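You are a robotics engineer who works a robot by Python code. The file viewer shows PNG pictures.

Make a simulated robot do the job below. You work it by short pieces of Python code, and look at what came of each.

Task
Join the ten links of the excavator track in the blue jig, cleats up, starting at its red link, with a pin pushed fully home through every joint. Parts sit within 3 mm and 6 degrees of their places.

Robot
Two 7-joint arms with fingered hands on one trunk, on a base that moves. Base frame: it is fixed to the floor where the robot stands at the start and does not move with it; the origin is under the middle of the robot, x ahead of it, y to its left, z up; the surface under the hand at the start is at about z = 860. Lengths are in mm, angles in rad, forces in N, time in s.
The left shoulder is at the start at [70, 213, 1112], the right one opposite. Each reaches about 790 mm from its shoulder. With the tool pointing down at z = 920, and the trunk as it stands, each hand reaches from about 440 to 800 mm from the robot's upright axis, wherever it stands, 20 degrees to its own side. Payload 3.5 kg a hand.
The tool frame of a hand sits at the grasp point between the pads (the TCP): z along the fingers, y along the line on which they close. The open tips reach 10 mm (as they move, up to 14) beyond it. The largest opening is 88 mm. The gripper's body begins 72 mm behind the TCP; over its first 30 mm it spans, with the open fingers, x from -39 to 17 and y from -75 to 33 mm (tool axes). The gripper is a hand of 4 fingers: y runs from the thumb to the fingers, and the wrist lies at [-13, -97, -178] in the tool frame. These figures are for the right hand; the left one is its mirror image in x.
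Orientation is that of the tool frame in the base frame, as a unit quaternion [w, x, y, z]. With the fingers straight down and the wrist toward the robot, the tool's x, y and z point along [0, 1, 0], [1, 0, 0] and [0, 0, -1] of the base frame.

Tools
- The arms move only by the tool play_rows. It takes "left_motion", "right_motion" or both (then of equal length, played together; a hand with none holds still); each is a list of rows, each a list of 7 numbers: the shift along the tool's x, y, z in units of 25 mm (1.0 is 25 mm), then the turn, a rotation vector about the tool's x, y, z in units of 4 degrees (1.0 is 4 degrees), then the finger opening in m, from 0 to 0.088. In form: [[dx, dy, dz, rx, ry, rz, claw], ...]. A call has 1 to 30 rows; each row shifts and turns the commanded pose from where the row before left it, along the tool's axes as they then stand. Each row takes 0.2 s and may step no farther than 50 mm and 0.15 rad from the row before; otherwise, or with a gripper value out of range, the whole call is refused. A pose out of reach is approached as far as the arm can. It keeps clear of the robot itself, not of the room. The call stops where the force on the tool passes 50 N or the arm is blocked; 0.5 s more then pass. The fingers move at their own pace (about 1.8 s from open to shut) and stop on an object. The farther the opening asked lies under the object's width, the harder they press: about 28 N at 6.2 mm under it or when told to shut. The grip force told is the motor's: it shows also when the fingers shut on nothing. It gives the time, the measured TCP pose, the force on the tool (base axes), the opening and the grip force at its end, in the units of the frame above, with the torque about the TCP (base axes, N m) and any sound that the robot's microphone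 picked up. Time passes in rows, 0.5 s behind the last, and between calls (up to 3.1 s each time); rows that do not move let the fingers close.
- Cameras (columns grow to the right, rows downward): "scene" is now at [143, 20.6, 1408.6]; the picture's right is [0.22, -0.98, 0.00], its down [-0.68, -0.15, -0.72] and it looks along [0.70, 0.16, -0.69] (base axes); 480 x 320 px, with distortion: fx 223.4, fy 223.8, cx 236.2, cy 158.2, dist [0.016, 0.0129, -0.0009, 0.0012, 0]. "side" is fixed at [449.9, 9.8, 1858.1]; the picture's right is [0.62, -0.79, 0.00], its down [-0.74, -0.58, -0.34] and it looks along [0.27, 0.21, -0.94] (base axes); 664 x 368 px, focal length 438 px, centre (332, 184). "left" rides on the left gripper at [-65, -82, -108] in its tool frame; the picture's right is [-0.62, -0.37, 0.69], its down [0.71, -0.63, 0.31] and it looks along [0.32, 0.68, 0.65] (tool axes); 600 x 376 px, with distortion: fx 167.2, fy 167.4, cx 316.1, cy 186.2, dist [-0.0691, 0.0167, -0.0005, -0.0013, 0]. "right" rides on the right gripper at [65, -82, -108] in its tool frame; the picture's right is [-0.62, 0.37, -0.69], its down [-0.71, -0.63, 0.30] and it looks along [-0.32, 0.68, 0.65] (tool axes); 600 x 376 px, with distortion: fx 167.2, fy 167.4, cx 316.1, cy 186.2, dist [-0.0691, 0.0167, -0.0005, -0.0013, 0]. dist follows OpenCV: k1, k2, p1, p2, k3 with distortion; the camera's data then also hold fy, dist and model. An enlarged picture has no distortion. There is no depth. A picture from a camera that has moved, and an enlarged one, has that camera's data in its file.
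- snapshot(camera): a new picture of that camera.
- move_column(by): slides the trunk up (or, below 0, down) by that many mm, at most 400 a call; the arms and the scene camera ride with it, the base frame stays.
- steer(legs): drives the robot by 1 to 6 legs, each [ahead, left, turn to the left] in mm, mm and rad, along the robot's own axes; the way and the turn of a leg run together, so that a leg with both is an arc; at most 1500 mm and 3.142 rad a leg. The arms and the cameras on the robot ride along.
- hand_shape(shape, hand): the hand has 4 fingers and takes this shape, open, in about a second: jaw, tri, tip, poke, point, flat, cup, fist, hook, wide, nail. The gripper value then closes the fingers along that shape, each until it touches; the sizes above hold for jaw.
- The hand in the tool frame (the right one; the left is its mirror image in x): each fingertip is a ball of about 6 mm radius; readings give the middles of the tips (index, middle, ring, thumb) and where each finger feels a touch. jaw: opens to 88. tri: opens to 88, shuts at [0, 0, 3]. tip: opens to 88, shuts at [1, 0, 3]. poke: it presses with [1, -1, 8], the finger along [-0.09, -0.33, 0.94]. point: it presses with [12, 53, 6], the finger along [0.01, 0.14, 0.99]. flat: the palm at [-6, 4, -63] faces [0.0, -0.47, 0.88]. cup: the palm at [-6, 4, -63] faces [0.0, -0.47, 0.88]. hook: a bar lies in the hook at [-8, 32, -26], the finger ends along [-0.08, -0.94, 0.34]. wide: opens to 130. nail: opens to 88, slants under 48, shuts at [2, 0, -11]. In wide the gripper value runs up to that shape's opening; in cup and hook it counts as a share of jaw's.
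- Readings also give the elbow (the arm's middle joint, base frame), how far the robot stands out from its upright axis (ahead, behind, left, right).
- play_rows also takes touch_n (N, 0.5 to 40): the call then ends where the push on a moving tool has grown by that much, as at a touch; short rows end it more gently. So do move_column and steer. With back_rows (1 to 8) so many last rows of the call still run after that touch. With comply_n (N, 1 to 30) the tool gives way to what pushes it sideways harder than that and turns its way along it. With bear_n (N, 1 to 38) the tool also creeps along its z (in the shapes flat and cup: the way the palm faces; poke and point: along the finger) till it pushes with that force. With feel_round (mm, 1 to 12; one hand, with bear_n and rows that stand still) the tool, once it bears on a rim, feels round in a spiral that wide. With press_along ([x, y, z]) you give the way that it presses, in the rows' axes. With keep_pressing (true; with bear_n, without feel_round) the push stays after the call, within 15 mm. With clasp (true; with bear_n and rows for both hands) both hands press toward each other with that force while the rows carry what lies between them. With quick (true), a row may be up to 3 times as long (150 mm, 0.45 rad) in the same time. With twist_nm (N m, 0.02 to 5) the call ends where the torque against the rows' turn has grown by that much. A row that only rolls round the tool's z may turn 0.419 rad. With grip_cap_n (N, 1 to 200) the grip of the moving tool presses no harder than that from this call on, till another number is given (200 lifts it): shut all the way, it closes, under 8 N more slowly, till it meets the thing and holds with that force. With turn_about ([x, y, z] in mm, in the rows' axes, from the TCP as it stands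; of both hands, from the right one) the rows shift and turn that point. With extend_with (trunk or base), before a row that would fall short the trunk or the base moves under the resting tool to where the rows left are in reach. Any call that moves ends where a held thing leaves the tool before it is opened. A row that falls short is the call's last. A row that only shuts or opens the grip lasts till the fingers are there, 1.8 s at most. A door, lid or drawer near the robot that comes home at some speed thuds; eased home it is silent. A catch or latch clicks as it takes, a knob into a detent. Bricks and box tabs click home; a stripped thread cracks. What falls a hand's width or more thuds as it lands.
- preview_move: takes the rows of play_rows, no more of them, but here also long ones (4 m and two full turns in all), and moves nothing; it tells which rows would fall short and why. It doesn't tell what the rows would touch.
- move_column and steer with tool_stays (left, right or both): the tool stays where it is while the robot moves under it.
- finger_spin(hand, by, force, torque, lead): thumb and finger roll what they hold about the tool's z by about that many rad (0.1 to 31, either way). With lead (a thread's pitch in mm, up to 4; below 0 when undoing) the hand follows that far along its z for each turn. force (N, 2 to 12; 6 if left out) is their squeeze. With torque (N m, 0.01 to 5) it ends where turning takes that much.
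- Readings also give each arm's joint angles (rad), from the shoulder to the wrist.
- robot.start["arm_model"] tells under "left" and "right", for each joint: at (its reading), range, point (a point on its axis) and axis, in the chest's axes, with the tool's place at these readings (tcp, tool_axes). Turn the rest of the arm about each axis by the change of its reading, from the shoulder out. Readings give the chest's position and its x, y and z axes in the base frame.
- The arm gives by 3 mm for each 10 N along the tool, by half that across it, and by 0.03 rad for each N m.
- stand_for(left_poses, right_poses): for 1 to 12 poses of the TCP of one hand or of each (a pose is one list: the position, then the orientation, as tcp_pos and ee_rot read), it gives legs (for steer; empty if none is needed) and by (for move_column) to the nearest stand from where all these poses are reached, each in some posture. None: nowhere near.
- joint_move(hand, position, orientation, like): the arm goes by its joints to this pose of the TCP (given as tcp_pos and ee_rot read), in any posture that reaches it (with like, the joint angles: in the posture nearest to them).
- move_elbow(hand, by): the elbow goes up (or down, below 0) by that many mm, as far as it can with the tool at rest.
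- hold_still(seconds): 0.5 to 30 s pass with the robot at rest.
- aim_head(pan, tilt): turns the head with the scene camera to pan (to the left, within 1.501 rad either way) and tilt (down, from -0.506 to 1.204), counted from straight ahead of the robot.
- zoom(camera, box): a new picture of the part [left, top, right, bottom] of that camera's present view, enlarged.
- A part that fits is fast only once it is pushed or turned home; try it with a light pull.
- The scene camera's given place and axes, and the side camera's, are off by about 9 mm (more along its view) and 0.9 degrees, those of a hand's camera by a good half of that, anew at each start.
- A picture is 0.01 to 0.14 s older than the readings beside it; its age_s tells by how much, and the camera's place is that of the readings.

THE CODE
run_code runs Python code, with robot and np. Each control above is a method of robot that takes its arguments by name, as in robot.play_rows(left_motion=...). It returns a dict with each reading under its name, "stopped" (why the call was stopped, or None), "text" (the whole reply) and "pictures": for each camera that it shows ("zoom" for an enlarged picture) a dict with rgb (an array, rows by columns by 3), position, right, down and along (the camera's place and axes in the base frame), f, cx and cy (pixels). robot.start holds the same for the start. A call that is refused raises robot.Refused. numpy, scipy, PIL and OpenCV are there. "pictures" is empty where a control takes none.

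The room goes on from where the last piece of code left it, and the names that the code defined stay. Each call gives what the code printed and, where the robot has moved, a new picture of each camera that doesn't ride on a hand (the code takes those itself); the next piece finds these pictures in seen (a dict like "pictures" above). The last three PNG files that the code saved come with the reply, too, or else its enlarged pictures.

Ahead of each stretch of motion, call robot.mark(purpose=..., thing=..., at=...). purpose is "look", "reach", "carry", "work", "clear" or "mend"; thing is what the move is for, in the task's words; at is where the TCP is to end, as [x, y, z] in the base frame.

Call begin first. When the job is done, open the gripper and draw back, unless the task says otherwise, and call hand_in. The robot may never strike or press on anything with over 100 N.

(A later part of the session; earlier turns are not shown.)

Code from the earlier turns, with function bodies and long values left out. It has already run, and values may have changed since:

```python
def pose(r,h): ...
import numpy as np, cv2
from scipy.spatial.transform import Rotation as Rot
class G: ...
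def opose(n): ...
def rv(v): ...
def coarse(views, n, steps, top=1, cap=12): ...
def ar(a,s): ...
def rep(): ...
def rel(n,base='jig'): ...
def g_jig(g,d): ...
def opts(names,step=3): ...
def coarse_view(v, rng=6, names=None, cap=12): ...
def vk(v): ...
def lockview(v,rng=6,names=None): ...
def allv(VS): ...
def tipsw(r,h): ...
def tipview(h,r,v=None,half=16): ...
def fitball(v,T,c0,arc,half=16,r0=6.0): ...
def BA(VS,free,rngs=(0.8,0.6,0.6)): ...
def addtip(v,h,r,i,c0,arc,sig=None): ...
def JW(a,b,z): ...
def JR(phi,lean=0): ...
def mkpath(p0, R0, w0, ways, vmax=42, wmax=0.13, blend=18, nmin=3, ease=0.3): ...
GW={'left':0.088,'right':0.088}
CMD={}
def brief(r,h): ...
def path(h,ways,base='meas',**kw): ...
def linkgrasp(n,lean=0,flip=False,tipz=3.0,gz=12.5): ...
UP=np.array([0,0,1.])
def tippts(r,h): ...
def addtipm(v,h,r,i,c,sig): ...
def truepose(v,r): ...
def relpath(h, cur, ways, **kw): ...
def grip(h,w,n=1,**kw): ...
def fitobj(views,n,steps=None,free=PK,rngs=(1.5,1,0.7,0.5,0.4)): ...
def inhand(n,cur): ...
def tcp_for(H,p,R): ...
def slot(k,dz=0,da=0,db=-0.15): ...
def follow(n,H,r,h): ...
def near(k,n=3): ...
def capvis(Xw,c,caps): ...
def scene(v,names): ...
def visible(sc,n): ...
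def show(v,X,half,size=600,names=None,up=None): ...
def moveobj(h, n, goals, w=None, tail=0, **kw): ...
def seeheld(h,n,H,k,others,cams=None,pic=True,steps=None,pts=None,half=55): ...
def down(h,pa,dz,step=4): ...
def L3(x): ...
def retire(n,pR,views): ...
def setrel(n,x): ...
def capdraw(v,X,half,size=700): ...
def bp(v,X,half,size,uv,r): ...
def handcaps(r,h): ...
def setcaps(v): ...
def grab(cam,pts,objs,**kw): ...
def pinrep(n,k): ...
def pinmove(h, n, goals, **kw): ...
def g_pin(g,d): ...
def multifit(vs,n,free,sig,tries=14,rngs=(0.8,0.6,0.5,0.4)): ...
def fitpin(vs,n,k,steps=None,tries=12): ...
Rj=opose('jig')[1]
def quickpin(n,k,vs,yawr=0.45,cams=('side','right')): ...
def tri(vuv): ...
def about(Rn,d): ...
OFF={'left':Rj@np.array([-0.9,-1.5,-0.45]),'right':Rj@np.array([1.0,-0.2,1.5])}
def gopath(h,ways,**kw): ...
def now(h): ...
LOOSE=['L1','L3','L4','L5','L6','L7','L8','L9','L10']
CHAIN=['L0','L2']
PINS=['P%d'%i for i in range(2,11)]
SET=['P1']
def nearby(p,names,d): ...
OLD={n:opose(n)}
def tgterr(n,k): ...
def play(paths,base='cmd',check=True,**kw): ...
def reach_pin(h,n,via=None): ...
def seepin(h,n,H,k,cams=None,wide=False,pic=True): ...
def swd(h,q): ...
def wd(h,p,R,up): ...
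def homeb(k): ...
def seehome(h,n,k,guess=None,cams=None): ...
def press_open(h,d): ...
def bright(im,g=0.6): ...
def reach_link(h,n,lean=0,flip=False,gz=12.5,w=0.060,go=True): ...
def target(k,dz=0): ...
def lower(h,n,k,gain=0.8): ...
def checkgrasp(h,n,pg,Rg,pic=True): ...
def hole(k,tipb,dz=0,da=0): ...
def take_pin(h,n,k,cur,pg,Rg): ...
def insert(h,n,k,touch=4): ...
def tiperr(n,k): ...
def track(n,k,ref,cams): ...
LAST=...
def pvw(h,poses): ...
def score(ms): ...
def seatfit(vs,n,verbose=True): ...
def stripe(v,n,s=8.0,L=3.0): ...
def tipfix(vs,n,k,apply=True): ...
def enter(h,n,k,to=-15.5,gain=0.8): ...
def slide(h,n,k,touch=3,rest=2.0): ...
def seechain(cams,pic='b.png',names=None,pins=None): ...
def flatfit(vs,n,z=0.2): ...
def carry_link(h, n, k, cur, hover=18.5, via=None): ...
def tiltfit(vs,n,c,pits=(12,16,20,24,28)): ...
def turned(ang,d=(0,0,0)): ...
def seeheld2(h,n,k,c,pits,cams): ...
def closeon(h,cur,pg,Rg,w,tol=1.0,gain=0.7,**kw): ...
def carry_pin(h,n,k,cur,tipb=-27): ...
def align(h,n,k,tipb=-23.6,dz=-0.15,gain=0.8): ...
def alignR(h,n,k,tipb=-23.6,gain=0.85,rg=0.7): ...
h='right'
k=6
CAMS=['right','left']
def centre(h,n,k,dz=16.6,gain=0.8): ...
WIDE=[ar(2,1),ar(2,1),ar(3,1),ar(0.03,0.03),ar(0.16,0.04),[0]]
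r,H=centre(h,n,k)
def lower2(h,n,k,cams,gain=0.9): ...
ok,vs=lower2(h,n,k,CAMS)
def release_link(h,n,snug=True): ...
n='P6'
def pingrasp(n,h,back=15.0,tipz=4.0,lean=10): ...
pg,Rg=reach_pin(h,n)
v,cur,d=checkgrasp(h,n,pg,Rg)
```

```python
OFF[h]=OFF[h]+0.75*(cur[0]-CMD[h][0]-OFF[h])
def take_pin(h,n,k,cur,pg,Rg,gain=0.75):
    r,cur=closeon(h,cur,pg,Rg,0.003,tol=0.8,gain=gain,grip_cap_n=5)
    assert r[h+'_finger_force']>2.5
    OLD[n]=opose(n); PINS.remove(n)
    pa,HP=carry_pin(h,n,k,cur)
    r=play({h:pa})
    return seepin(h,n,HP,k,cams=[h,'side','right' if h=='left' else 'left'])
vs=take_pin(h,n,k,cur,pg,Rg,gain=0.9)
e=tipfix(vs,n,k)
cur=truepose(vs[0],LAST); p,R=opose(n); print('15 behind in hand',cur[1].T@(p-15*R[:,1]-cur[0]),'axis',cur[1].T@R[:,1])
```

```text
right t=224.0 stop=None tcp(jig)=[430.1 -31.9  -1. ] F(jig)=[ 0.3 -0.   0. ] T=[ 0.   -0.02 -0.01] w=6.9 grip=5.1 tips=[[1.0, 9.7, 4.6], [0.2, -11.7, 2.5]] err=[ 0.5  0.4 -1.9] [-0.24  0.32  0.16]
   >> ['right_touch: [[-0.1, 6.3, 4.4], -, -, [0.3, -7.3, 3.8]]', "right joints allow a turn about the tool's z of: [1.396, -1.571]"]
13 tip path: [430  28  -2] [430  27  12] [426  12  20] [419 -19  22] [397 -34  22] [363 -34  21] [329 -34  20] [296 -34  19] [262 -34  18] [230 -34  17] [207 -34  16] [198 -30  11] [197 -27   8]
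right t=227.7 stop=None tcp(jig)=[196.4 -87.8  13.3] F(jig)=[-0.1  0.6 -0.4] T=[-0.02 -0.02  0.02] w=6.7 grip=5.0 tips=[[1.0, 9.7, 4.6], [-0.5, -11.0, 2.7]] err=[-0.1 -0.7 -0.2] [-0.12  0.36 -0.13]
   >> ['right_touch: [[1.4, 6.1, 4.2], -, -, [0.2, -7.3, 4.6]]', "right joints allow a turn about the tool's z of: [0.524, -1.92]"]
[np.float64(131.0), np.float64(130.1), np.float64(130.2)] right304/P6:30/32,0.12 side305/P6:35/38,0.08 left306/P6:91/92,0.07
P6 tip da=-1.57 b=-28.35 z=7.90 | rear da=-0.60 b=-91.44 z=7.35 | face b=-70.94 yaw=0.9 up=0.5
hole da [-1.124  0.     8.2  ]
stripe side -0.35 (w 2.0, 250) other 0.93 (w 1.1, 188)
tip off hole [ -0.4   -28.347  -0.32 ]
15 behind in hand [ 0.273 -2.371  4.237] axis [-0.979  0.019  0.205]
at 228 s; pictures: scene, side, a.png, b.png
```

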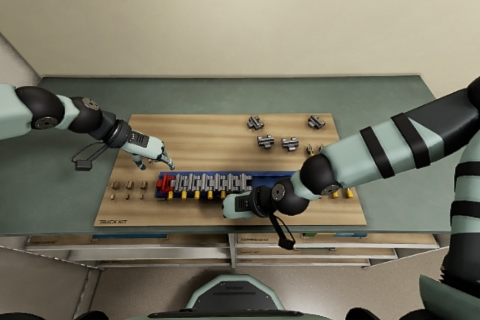

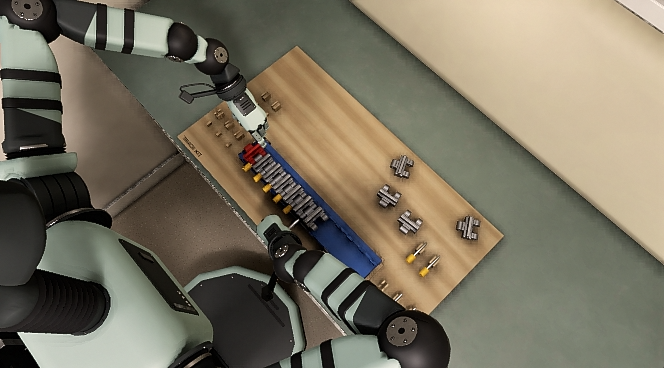

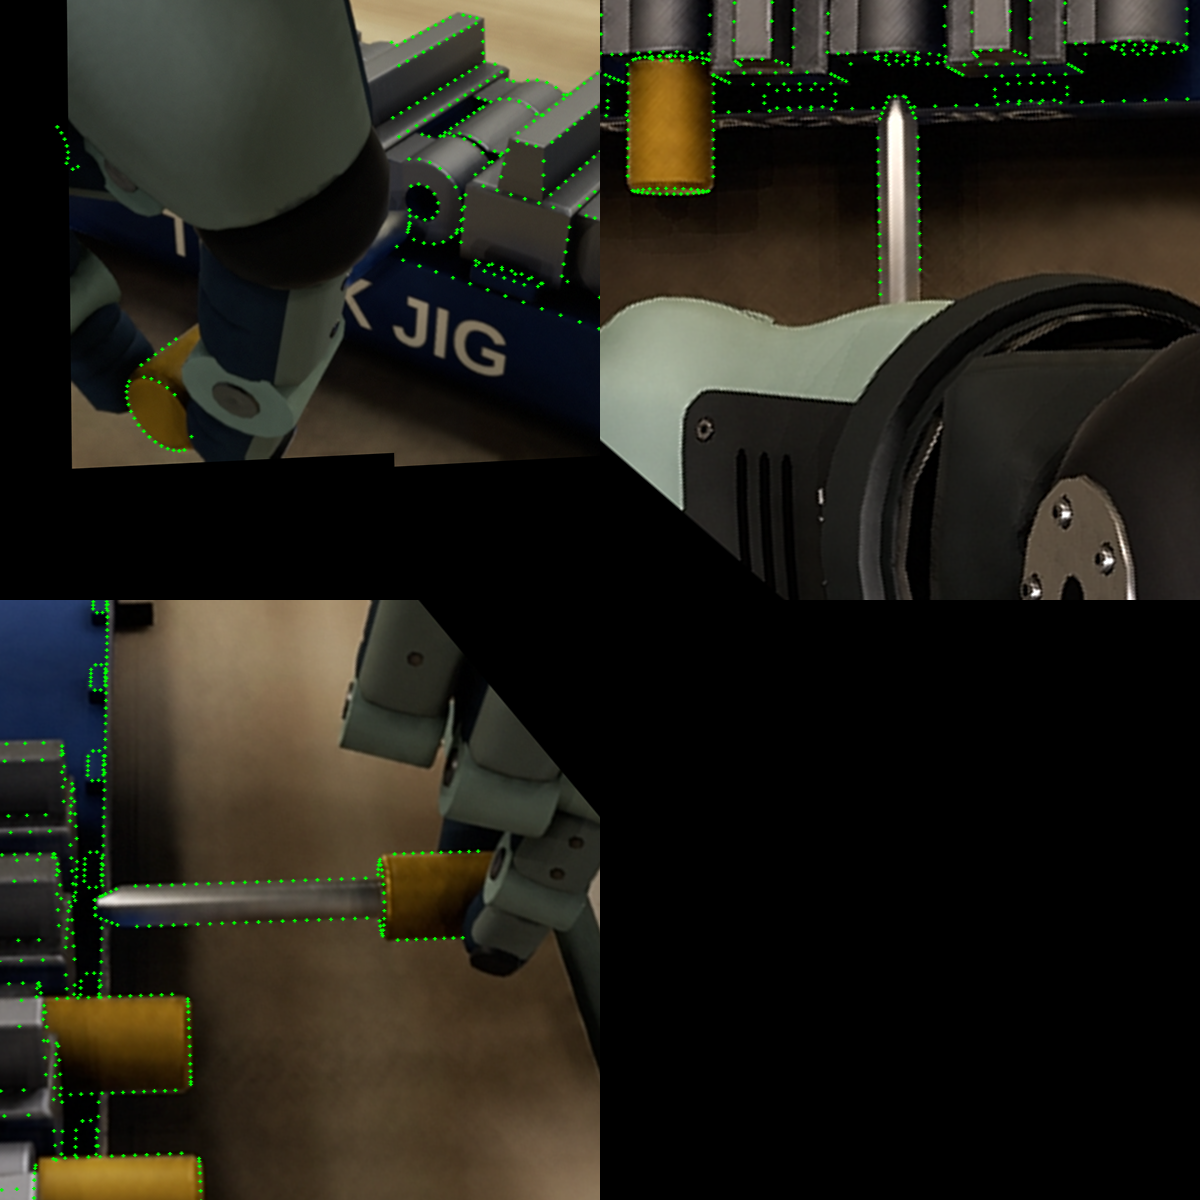

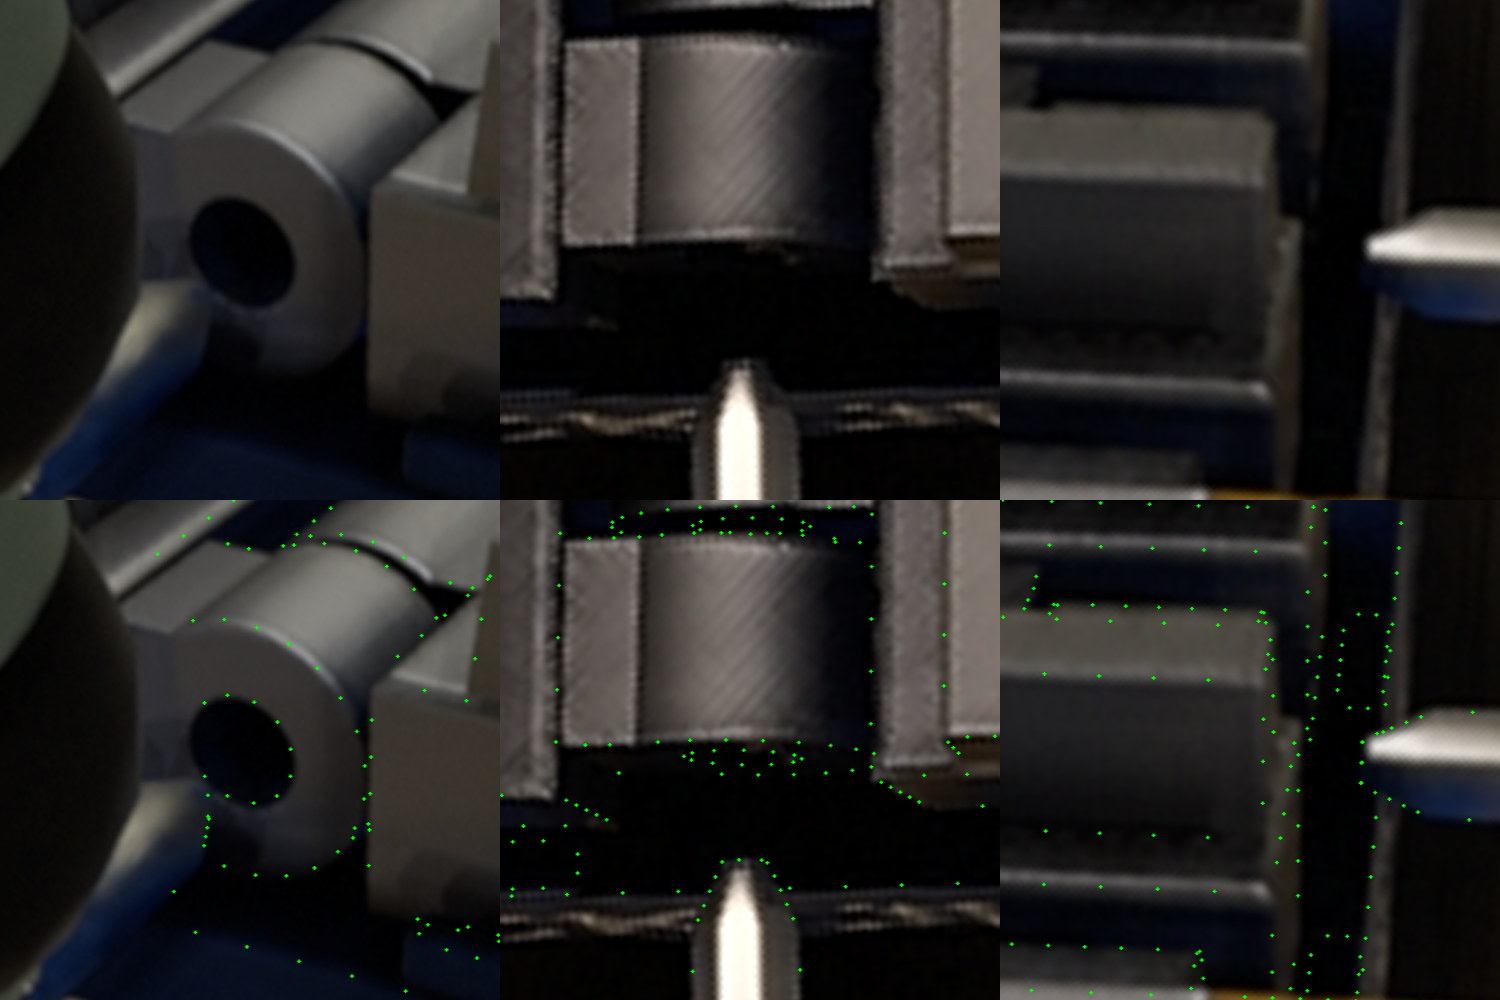

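```python
def hole(k,tipb,dz=0,da=0):
    x=rel(CHAIN[k-1]); x2=rel(CHAIN[k])
    return JW(0.8*(x[0]+18+18*np.sin(np.radians(x[3])))+0.2*(x2[0]-18)+da,tipb-42.6,8.1+dz),opose('jig')[1]
vs=align(h,n,k,tipb=-23.6,dz=0); e=tiperr(n,k)
if np.hypot(e[0],e[2])<1.3: e=enter(h,n,k,to=-16,gain=0.9); print(e)
```

```text
right t=228.3 stop=None tcp(jig)=[197.3 -83.3  12.5] F(jig)=[-0.5  0.6  0.2] T=[-0.02  0.02 -0.03] w=6.7 grip=5.0 tips=[[1.0, 9.7, 4.6], [-0.5, -11.0, 2.7]] err=[ 0.7 -1.  -1.1] [-0.12  0.36 -0.13]
   >> ['right_touch: [[1.0, 5.5, 3.7], -, -, [0.8, -6.8, 3.8]]', "right joints allow a turn about the tool's z of: [0.524, -1.92]"]
[np.float64(127.9), np.float64(110.9), np.float64(124.9)] right307/P6:32/33,0.06 side308/P6:35/37,0.06 left309/P6:84/85,0.06
P6 tip da=-0.94 b=-24.06 z=8.50 | rear da=0.03 b=-87.15 z=7.83 | face b=-66.65 yaw=0.9 up=0.6
hole da [-1.388  0.     8.1  ]
stripe side -0.33 (w 2.1, 250) other 1.02 (w 1.2, 205)
tip off hole [  0.514 -24.058   0.357]
right t=229.2 stop=None tcp(jig)=[196.6 -75.8  12.5] F(jig)=[-0.5  0.3 -0.1] T=[0.02 0.   0.02] w=6.7 grip=4.3 tips=[[1.0, 9.7, 4.6], [-0.5, -11.0, 2.7]] err=[ 0.5 -1.5 -0.7] [-0.12  0.36 -0.13]
   >> ['right_touch: [[0.8, 6.0, 4.3], -, -, [-0.1, -6.9, 4.0]]', "right joints allow a turn about the tool's z of: [0.524, -1.92]"]
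right310/P6:26/26,0.08 side311/P6:23/23,0.08 left312/P6:71/74,0.09
P6 tip da=-1.43 b=-16.14 z=8.24 | rear da=-0.20 b=-79.23 z=7.49 | face b=-58.73 yaw=1.1 up=0.7
[ -0.042 -16.142   0.141]
at 229 s; pictures: scene, side, b.png, a.png
```

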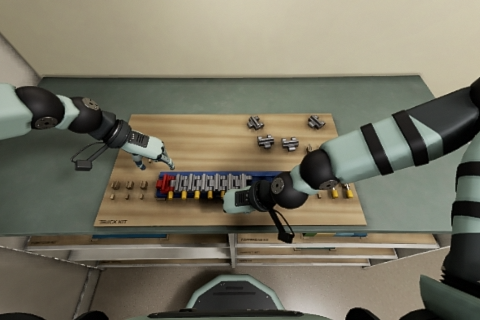

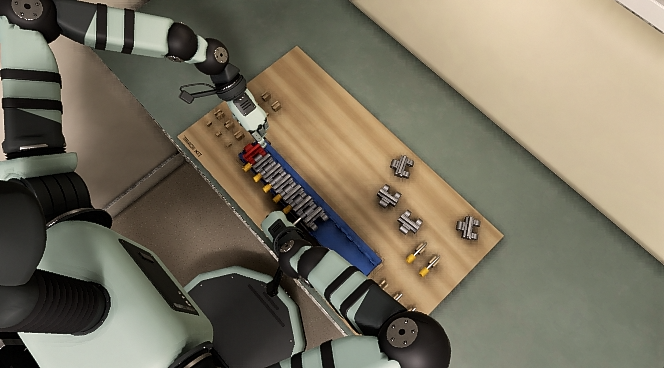

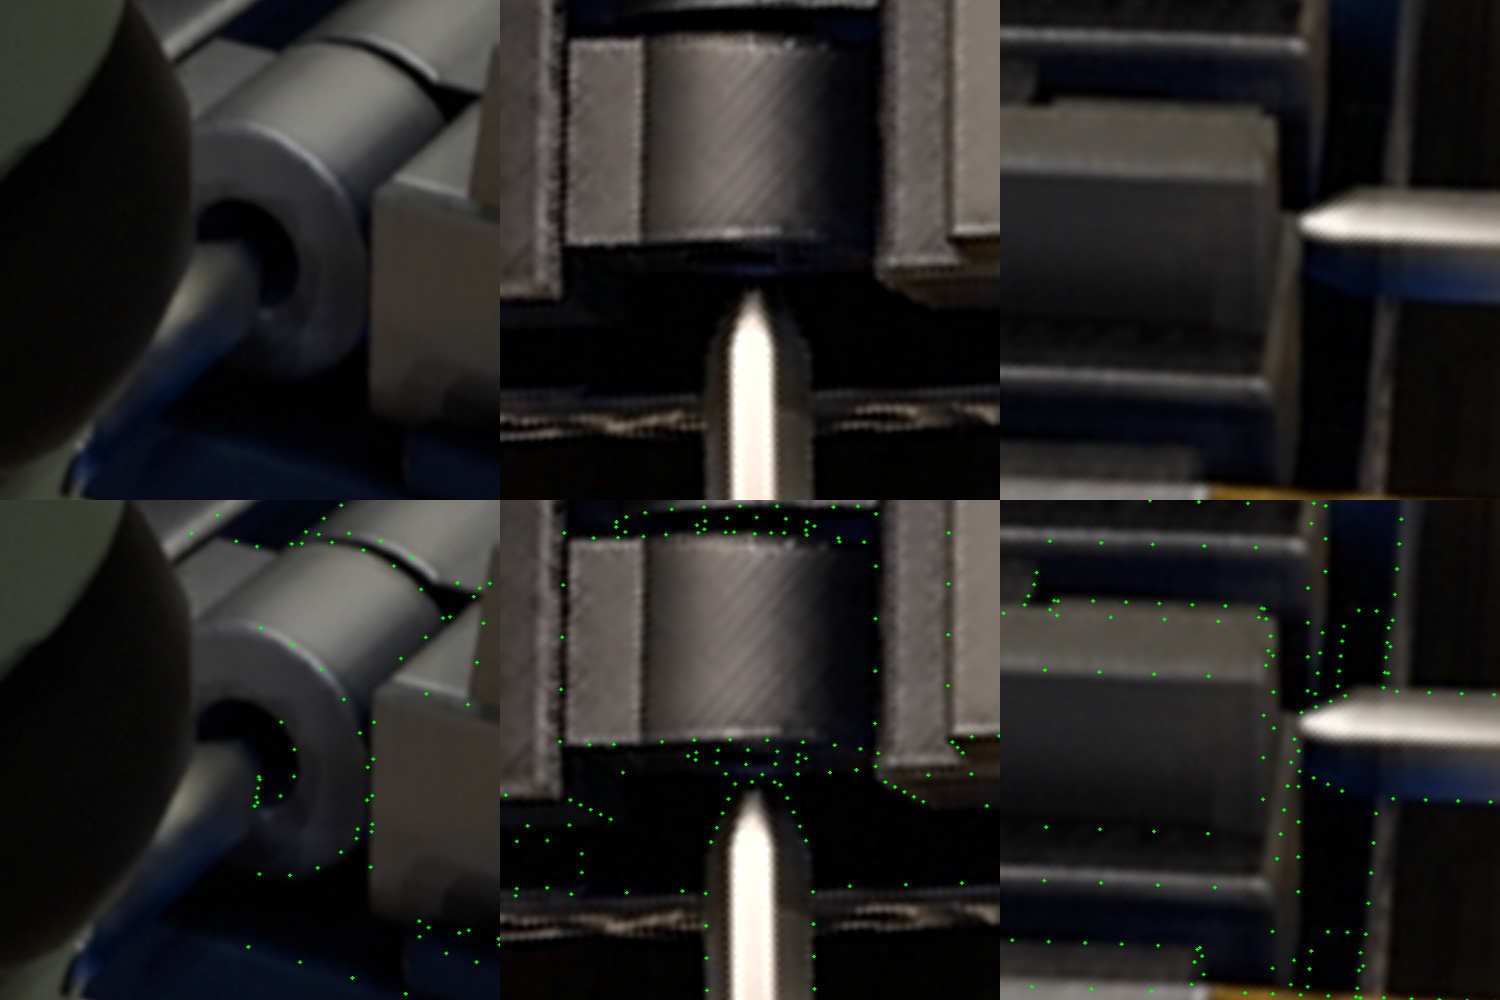

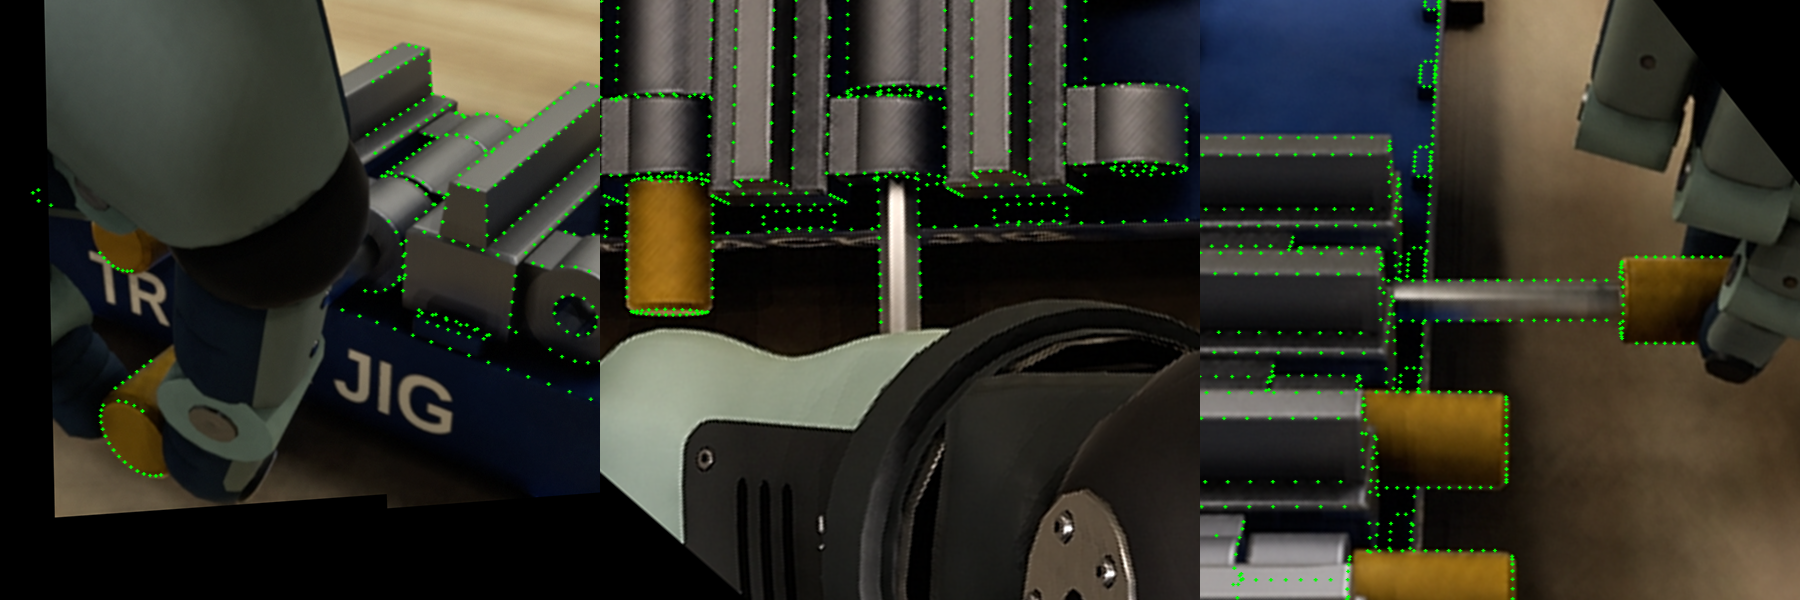

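```python
def finish_pin(h,n,k):
    r=slide(h,n,k)
    vs=seehome(h,n,k,homeb(k)-2); gap=homeb(k)-rel(n)[1]
    if r['stopped'] or gap>4: print('NOT HOME',gap); return False
    robot.mark(purpose='work',thing='pin',at=L3(now(h)[0]+gap*Rj[:,1]))
    r=press_open(h,float(np.clip(gap,1.0,3.0))+1.8)
    vs=seehome(h,n,k); SET.append(n); return True
print(finish_pin(h,n,k))
```

```text
head off [ 1.077 -0.543]
right t=231.3 stop=None tcp(jig)=[197.1 -39.7  12.8] F(jig)=[-0.   0.3 -0.6] T=[ 0.02 -0.01  0.02] w=6.7 grip=5.8 tips=[[1.0, 9.7, 4.6], [-0.5, -11.0, 2.7]] err=[ 1.9  0.2 -0.9] [-0.12  0.35 -0.01]
   >> ['right_touch: [[0.3, 6.4, 4.0], -, -, [-0.4, -7.5, 4.2]]', "right joints allow a turn about the tool's z of: [0.698, -1.745]"]
travel 36.1 of 34.3
right313/P6:35/37,0.11 left315/P6:22/25,0.12
P6 face [ -0.963 -24.607   7.825] home -22.41
right t=232.0 stop=None tcp(jig)=[196.7 -38.   12.8] F(jig)=[-0.3 -1.1 -0.2] T=[-0.    0.02  0.  ] w=6.7 grip=4.8 tips=[[1.0, 9.7, 4.6], [-0.5, -11.0, 2.7]] err=[ 1.5 -2.  -0.9] [-0.12  0.36 -0.13]
   >> ['right_touch: [[1.3, 6.1, 3.6], -, -, [0.8, -6.7, 4.0]]', "right joints allow a turn about the tool's z of: [0.698, -1.745]"]
right t=234.0 stop=None tcp(jig)=[195.5 -40.   15.2] F(jig)=[-1.4 -1.   0. ] T=[-0.01 -0.01  0.01] w=15.8 grip=0.1 tips=[[0.6, 15.5, 4.3], [0.0, -17.4, 3.0]] err=[ 0.3 -1.   0.5] [-0.12  0.36 -0.13]
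   >> ["right joints allow a turn about the tool's z of: [0.698, -1.745]"]
right316/P6:35/36,0.09 left318/P6:14/14,0.13
P6 face [ -0.875 -21.559   7.43 ] home -22.41
True
at 234 s; pictures: scene, side, a.png
```

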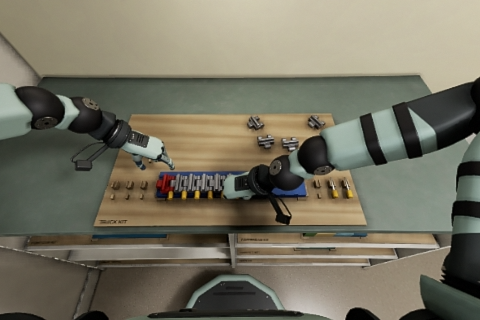

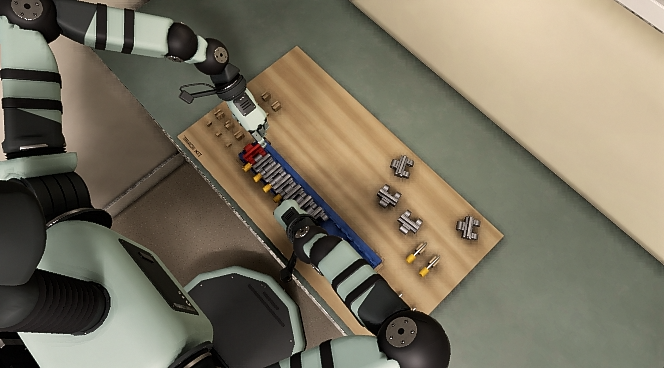

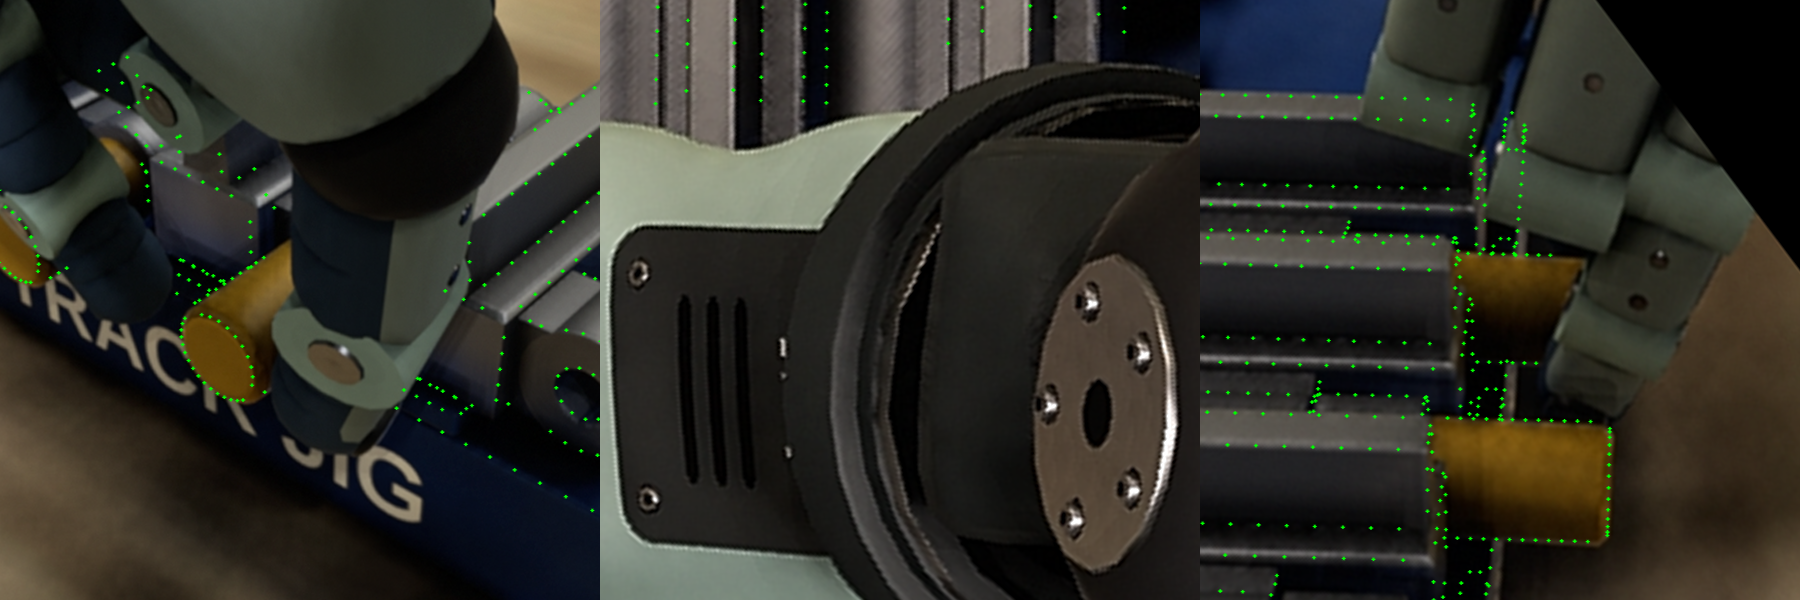

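```python
n='L8'; k=7
pg,Rg,pa=reach_link(h,n,lean=0)
v,cur,d=checkgrasp(h,n,pg,Rg)
vs=seechain(['side','scene','left'])
```

```text
11
right t=236.6 stop=None tcp(jig)=[295.  159.7  -5.8] F(jig)=[ 0.1 -0.1  0.5] T=[-0.    0.01  0.01] w=62.1 grip=0.0 tips=[[0.3, 35.6, 3.5], [-0.4, -36.8, 3.0]] err=[ 0.9 -1.  -1.8] [-0.15  0.21  0.25]
   >> ["right joints allow a turn about the tool's z of: [3.142, -0.524]"]
right319/L8:173/184,0.13 right319/L9:216/245,0.07 right319/L7:90/93,0.12
tcp-goal (part axes) [-0.172 -0.581 -0.756] by reading [-2.787 -0.561  0.079] turn [0.223 0.131 0.295] view [ 1.121  2.222  1.355  0.587 -0.568 -0.323]
L6 best 351.0 [-0.956  0.66   0.293 -0.006  0.191 -0.138]
L4 best 400.7 [-0.928  0.171  0.218 -0.33  -0.026 -0.048]
P5 [ -1.084 -21.49    7.439] gap 0.17 side320/P5:60/64,0.10 scene321/P5:63/64,0.09 left322/P5:36/39,0.13
P6 [ -0.921 -21.401   7.473] gap 0.06 side320/P6:60/64,0.17 scene321/P6:64/64,0.07 left322/P6:36/38,0.14
at 237 s; pictures: scene, side, a.png, b.png
```

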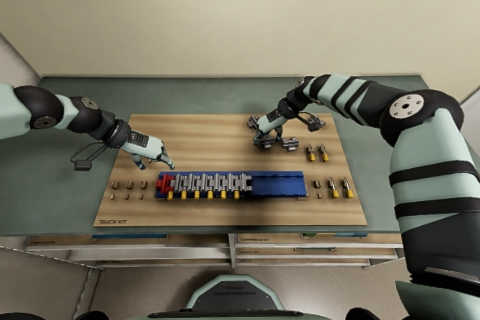

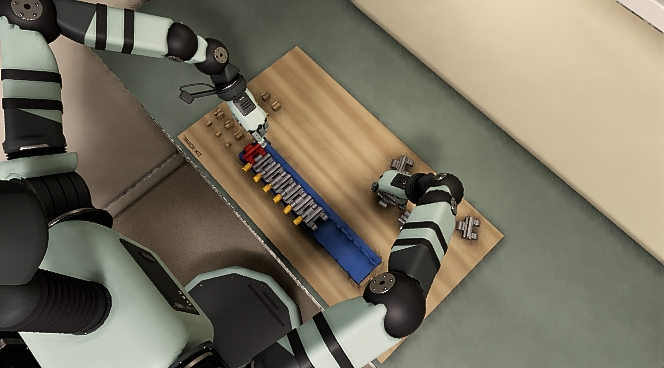

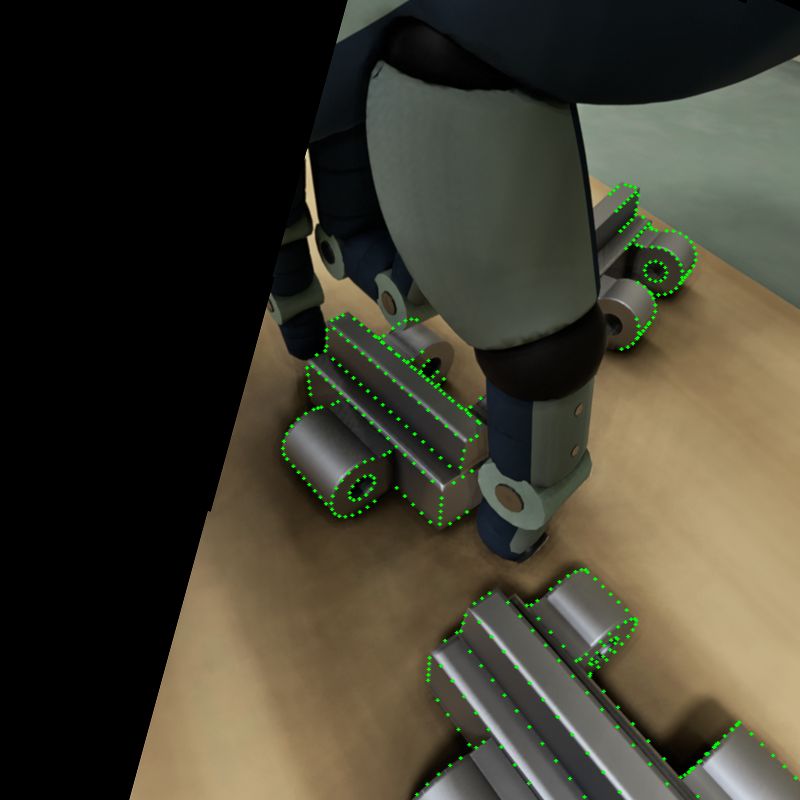

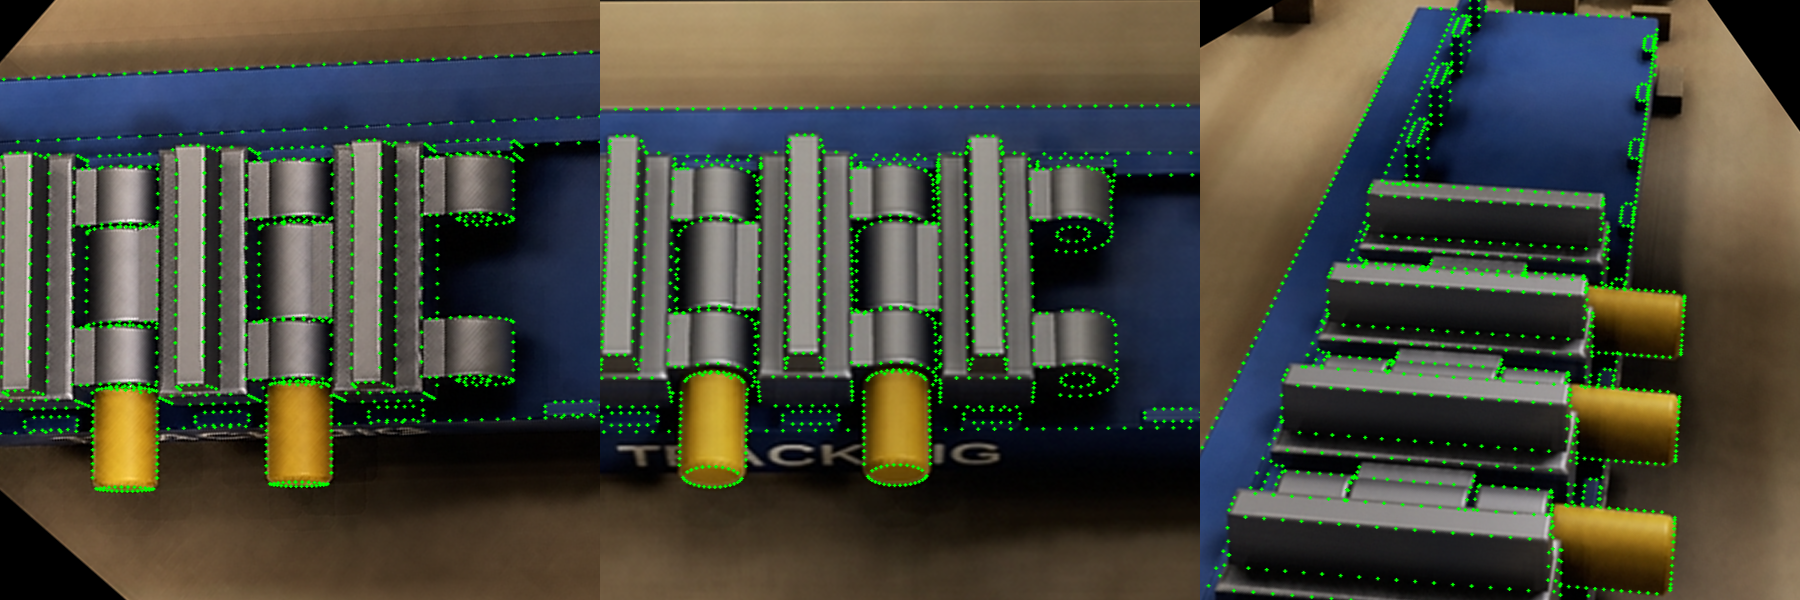

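```python
def take_link(h,n,k,cur,pg,Rg):
    r,cur=closeon(h,cur,pg,Rg,0.042,tol=1.3)
    assert r[h+'_finger_force']>4
    OLD[n]=opose(n); LOOSE.remove(n)
    pa,H=carry_link(h,n,k,cur,hover=19.5)
    r=play({h:pa})
    vs=seeheld(h,n,H,k,CHAIN[-3:]+SET[-2:],cams=CAMS); tgterr(n,k); return vs
vs=take_link(h,n,k,cur,pg,Rg)
```

```text
right t=237.9 stop=None tcp(jig)=[294.8 159.6  -5.7] F(jig)=[ 0.1  0.3 -0.9] T=[-0.02 -0.04 -0.01] w=38.6 grip=9.8 tips=[[-1.2, 27.6, 3.4], [-0.7, -29.1, 3.1]] err=[ 0.7 -1.1 -1.7] [-0.15  0.21  0.25]
   >> ['right_touch: [[-1.9, 24.1, 3.1], -, -, [-1.6, -26.6, 3.8]]', "right joints allow a turn about the tool's z of: [3.142, -0.524]"]
link y in hand 0.5, tips middle -0.8
20
right t=242.3 stop=None tcp(jig)=[253.   -2.2  36.2] F(jig)=[-0.3 -0.  -1.7] T=[ 0.02  0.03 -0.01] w=43.6 grip=7.5 tips=[[0.6, 27.7, 2.9], [0.4, -30.6, 2.3]] err=[ 1.3 -0.8 -1.2] [-0.16  0.12  0.45]
   >> ['right_touch: [[0.0, 24.4, 3.5], -, -, [-0.6, -26.1, 2.2]]', "right joints allow a turn about the tool's z of: [3.491, -3.491]"]
right323/L8:142/162,0.09 left324/L8:141/163,0.20
L8 in jig [253.625  -3.16   20.104   0.305   2.018   0.177]
off target [ 1.925 -3.059 19.804] turn (a,b,z) [0.172 2.019 0.302]
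at 242 s; pictures: scene, side, a.png
```

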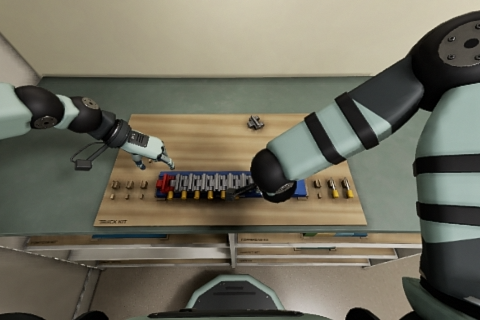

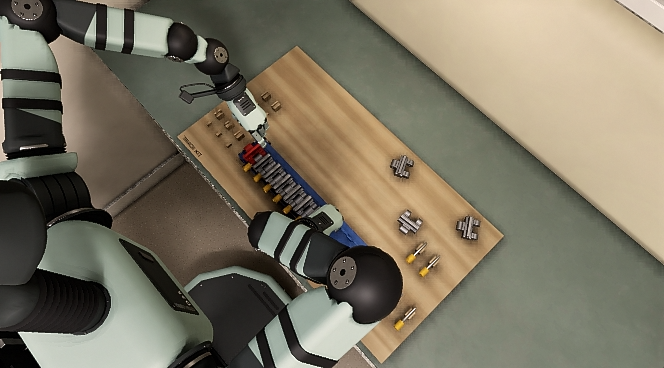

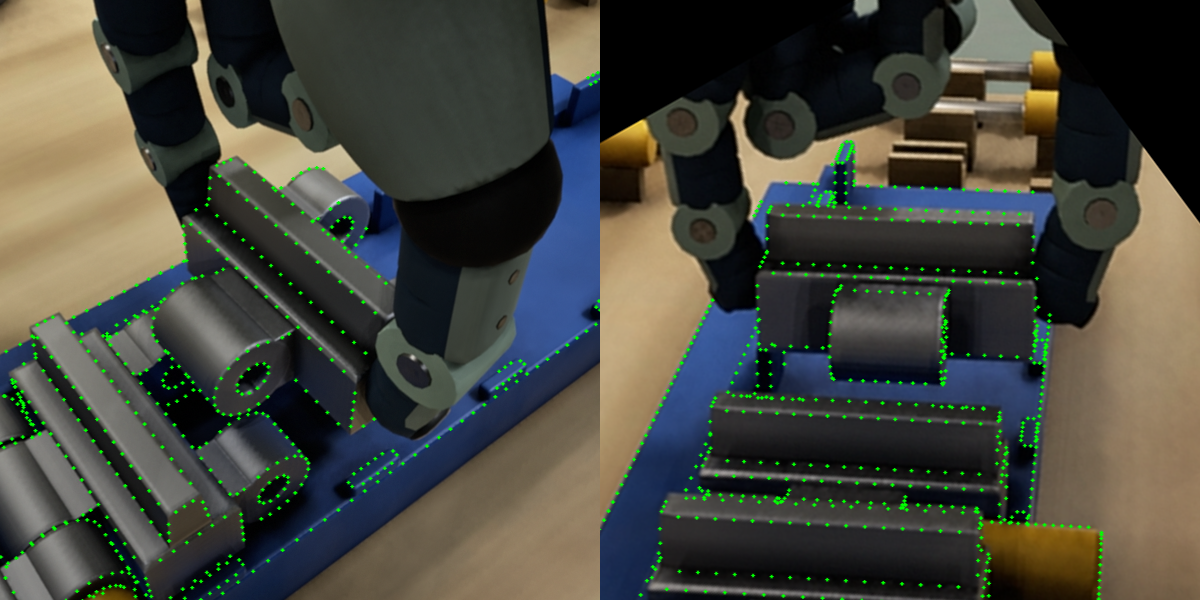

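```python
def place(h,n,k,gain=0.85):
    r,H=centre(h,n,k,dz=16.8,gain=gain)
    vs=seeheld(h,n,H,k,CHAIN[-3:]+SET[-2:],cams=CAMS); tgterr(n,k)
    e=Rj.T@(opose(n)[0]-target(k)[0])
    if abs(e[1])>0.95 or abs(e[0])>1.3: print('STILL OFF'); return False,vs
    return lower2(h,n,k,CAMS,gain=0.75)
ok,vs=place(h,n,k); print(ok)
```

```text
right t=243.2 stop=None tcp(jig)=[250.2   0.   33.7] F(jig)=[ 0.2 -0.1 -1. ] T=[-0.03 -0.    0.  ] w=43.6 grip=8.7 tips=[[0.6, 27.7, 3.7], [-0.2, -29.3, 3.0]] err=[ 0.5 -1.3 -0.7] [-0.06 -0.1   0.09]
   >> ['right_touch: [[1.3, 23.6, 3.6], -, -, [-0.1, -26.2, 3.1]]', "right joints allow a turn about the tool's z of: [3.491, -3.491]"]
right325/L8:145/157,0.09 left326/L8:129/150,0.19
L8 in jig [250.878  -0.753  17.269   0.421   0.663  -0.561]
off target [-0.822 -0.652 16.969] turn (a,b,z) [-0.564  0.661  0.424]
right t=244.1 stop=None tcp(jig)=[250.    0.8  26.3] F(jig)=[-0.8  0.3 -1.5] T=[-0.    0.01 -0.01] w=44.6 grip=8.2 tips=[[-0.2, 28.5, 4.3], [-0.5, -30.1, 1.8]] err=[-0.3 -1.  -1.7] [-0.06 -0.1   0.09]
   >> ['right_touch: [[0.2, 24.6, 3.7], -, -, [-0.1, -25.0, 1.9]]', "right joints allow a turn about the tool's z of: [3.491, -3.491]"]
right327/L8:122/140,0.10 left328/L8:126/138,0.23
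L8 in jig [252.157  -0.02   11.476   0.479   0.604   0.026]
off target [ 0.457  0.081 11.176] turn (a,b,z) [0.023 0.604 0.479]
right t=245.2 stop=None tcp(jig)=[250.    1.4  16.2] F(jig)=[-0.7  1.   1.4] T=[ 0.05 -0.    0.02] w=43.4 grip=10.0 tips=[[0.0, 27.5, 3.0], [-0.5, -28.7, 2.5]] err=[-0.  -0.3  0.4] [ 0.02 -0.01  0.38]
   >> ['right_touch: [[1.4, 24.9, 4.9], -, -, [-0.3, -26.3, 3.1]]', "right joints allow a turn about the tool's z of: [3.491, -3.491]"]
right329/L8:111/123,0.11 left330/L8:97/100,0.25
L8 in jig [252.159   0.421   1.297   0.496  -2.094   0.145]
off target [0.459 0.522 0.997] turn (a,b,z) [ 0.154 -2.093  0.498]
True
at 245 s; pictures: scene, side, a.png
```

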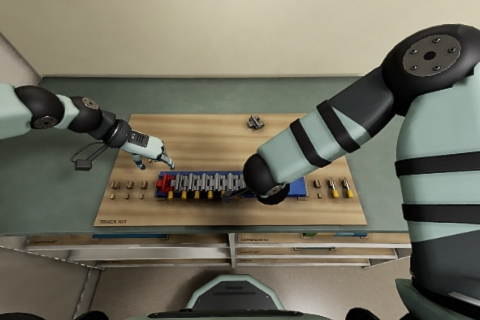

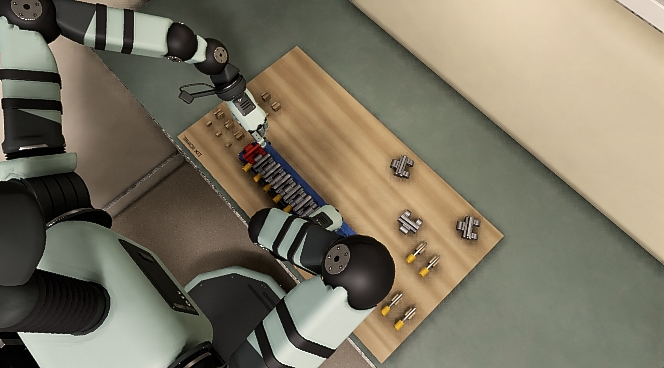

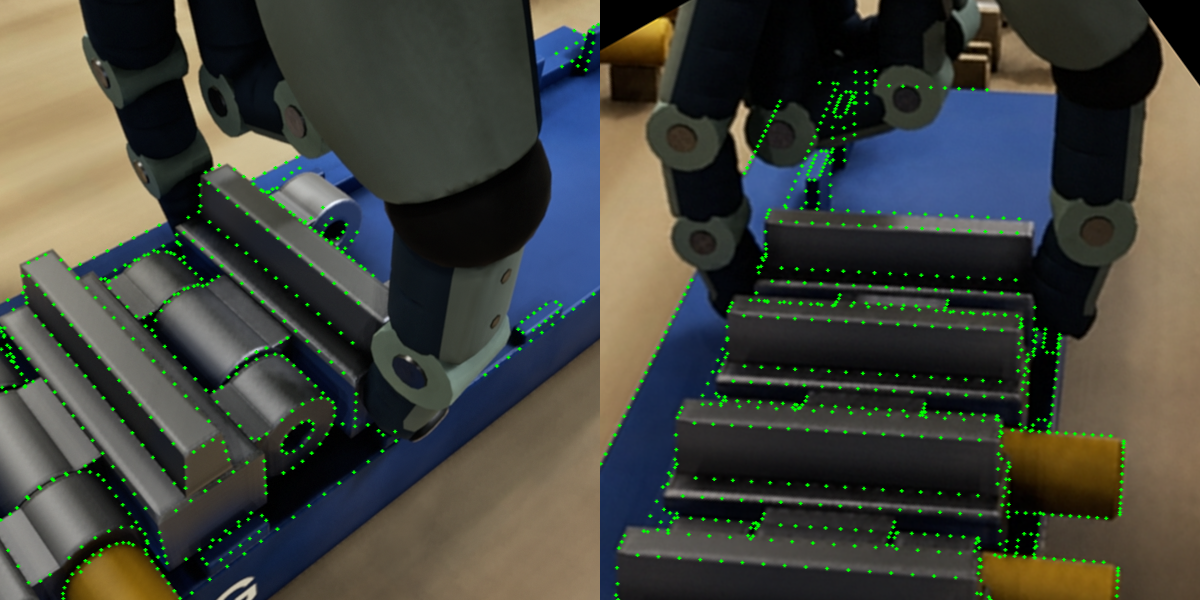

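```python
r=release_link(h,n,snug=False)
n='P7'
pg,Rg=reach_pin(h,n)
v,cur,d=checkgrasp(h,n,pg,Rg)
vs=seechain(['side','scene','left'])
```

```text
right t=246.7 stop=None tcp(jig)=[250.4   0.4  14.6] F(jig)=[ 0.1 -0.5 -0.4] T=[-0.03  0.02  0.  ] w=57.5 grip=0.0 tips=[[0.0, 33.9, 3.6], [0.3, -34.2, 1.7]] err=[ 0.3 -1.3 -1.2] [-0.06 -0.1   0.38]
   >> ["right joints allow a turn about the tool's z of: [3.491, -3.491]"]
17
right t=251.1 stop=None tcp(jig)=[469.6 -32.5   0.1] F(jig)=[-0.   0.2  0. ] T=[-0.01  0.04 -0.01] w=23.1 grip=0.0 tips=[[0.7, 18.2, 4.3], [0.7, -19.7, 2.0]] err=[ 0.4 -0.3 -1.1] [-0.11  0.12  0.03]
   >> ["right joints allow a turn about the tool's z of: [1.571, -1.571]"]
right331/P7:41/41,0.07 right331/P8:96/102,0.10 right331/P10:77/97,0.08 right331/jig:185/303,0.32 right331/L4:74/92,0.17 right331/L8:188/219,0.29
tcp-goal (part axes) [ 0.497 -0.515  1.954] by reading [ 0.314 -1.885  1.16 ] turn [-0.071  0.03   0.019] view [ 1.311  0.832  0.032 -1.144 -0.656 -0.992]
L4 best 384.3 [-1.03   0.21   0.348 -0.327 -0.028 -0.112]
L8 best 415.0 [-0.45   0.789  0.235 -0.073  0.156 -0.041]
P5 [ -1.269 -21.298   7.544] gap -0.02 side332/P5:59/64,0.07 scene333/P5:64/64,0.10 left334/P5:36/38,0.13
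P6 [ -1.047 -21.19    7.424] gap -0.15 side332/P6:60/64,0.07 scene333/P6:64/64,0.09 left334/P6:35/37,0.11
at 251 s; pictures: scene, side, a.png, b.png
```

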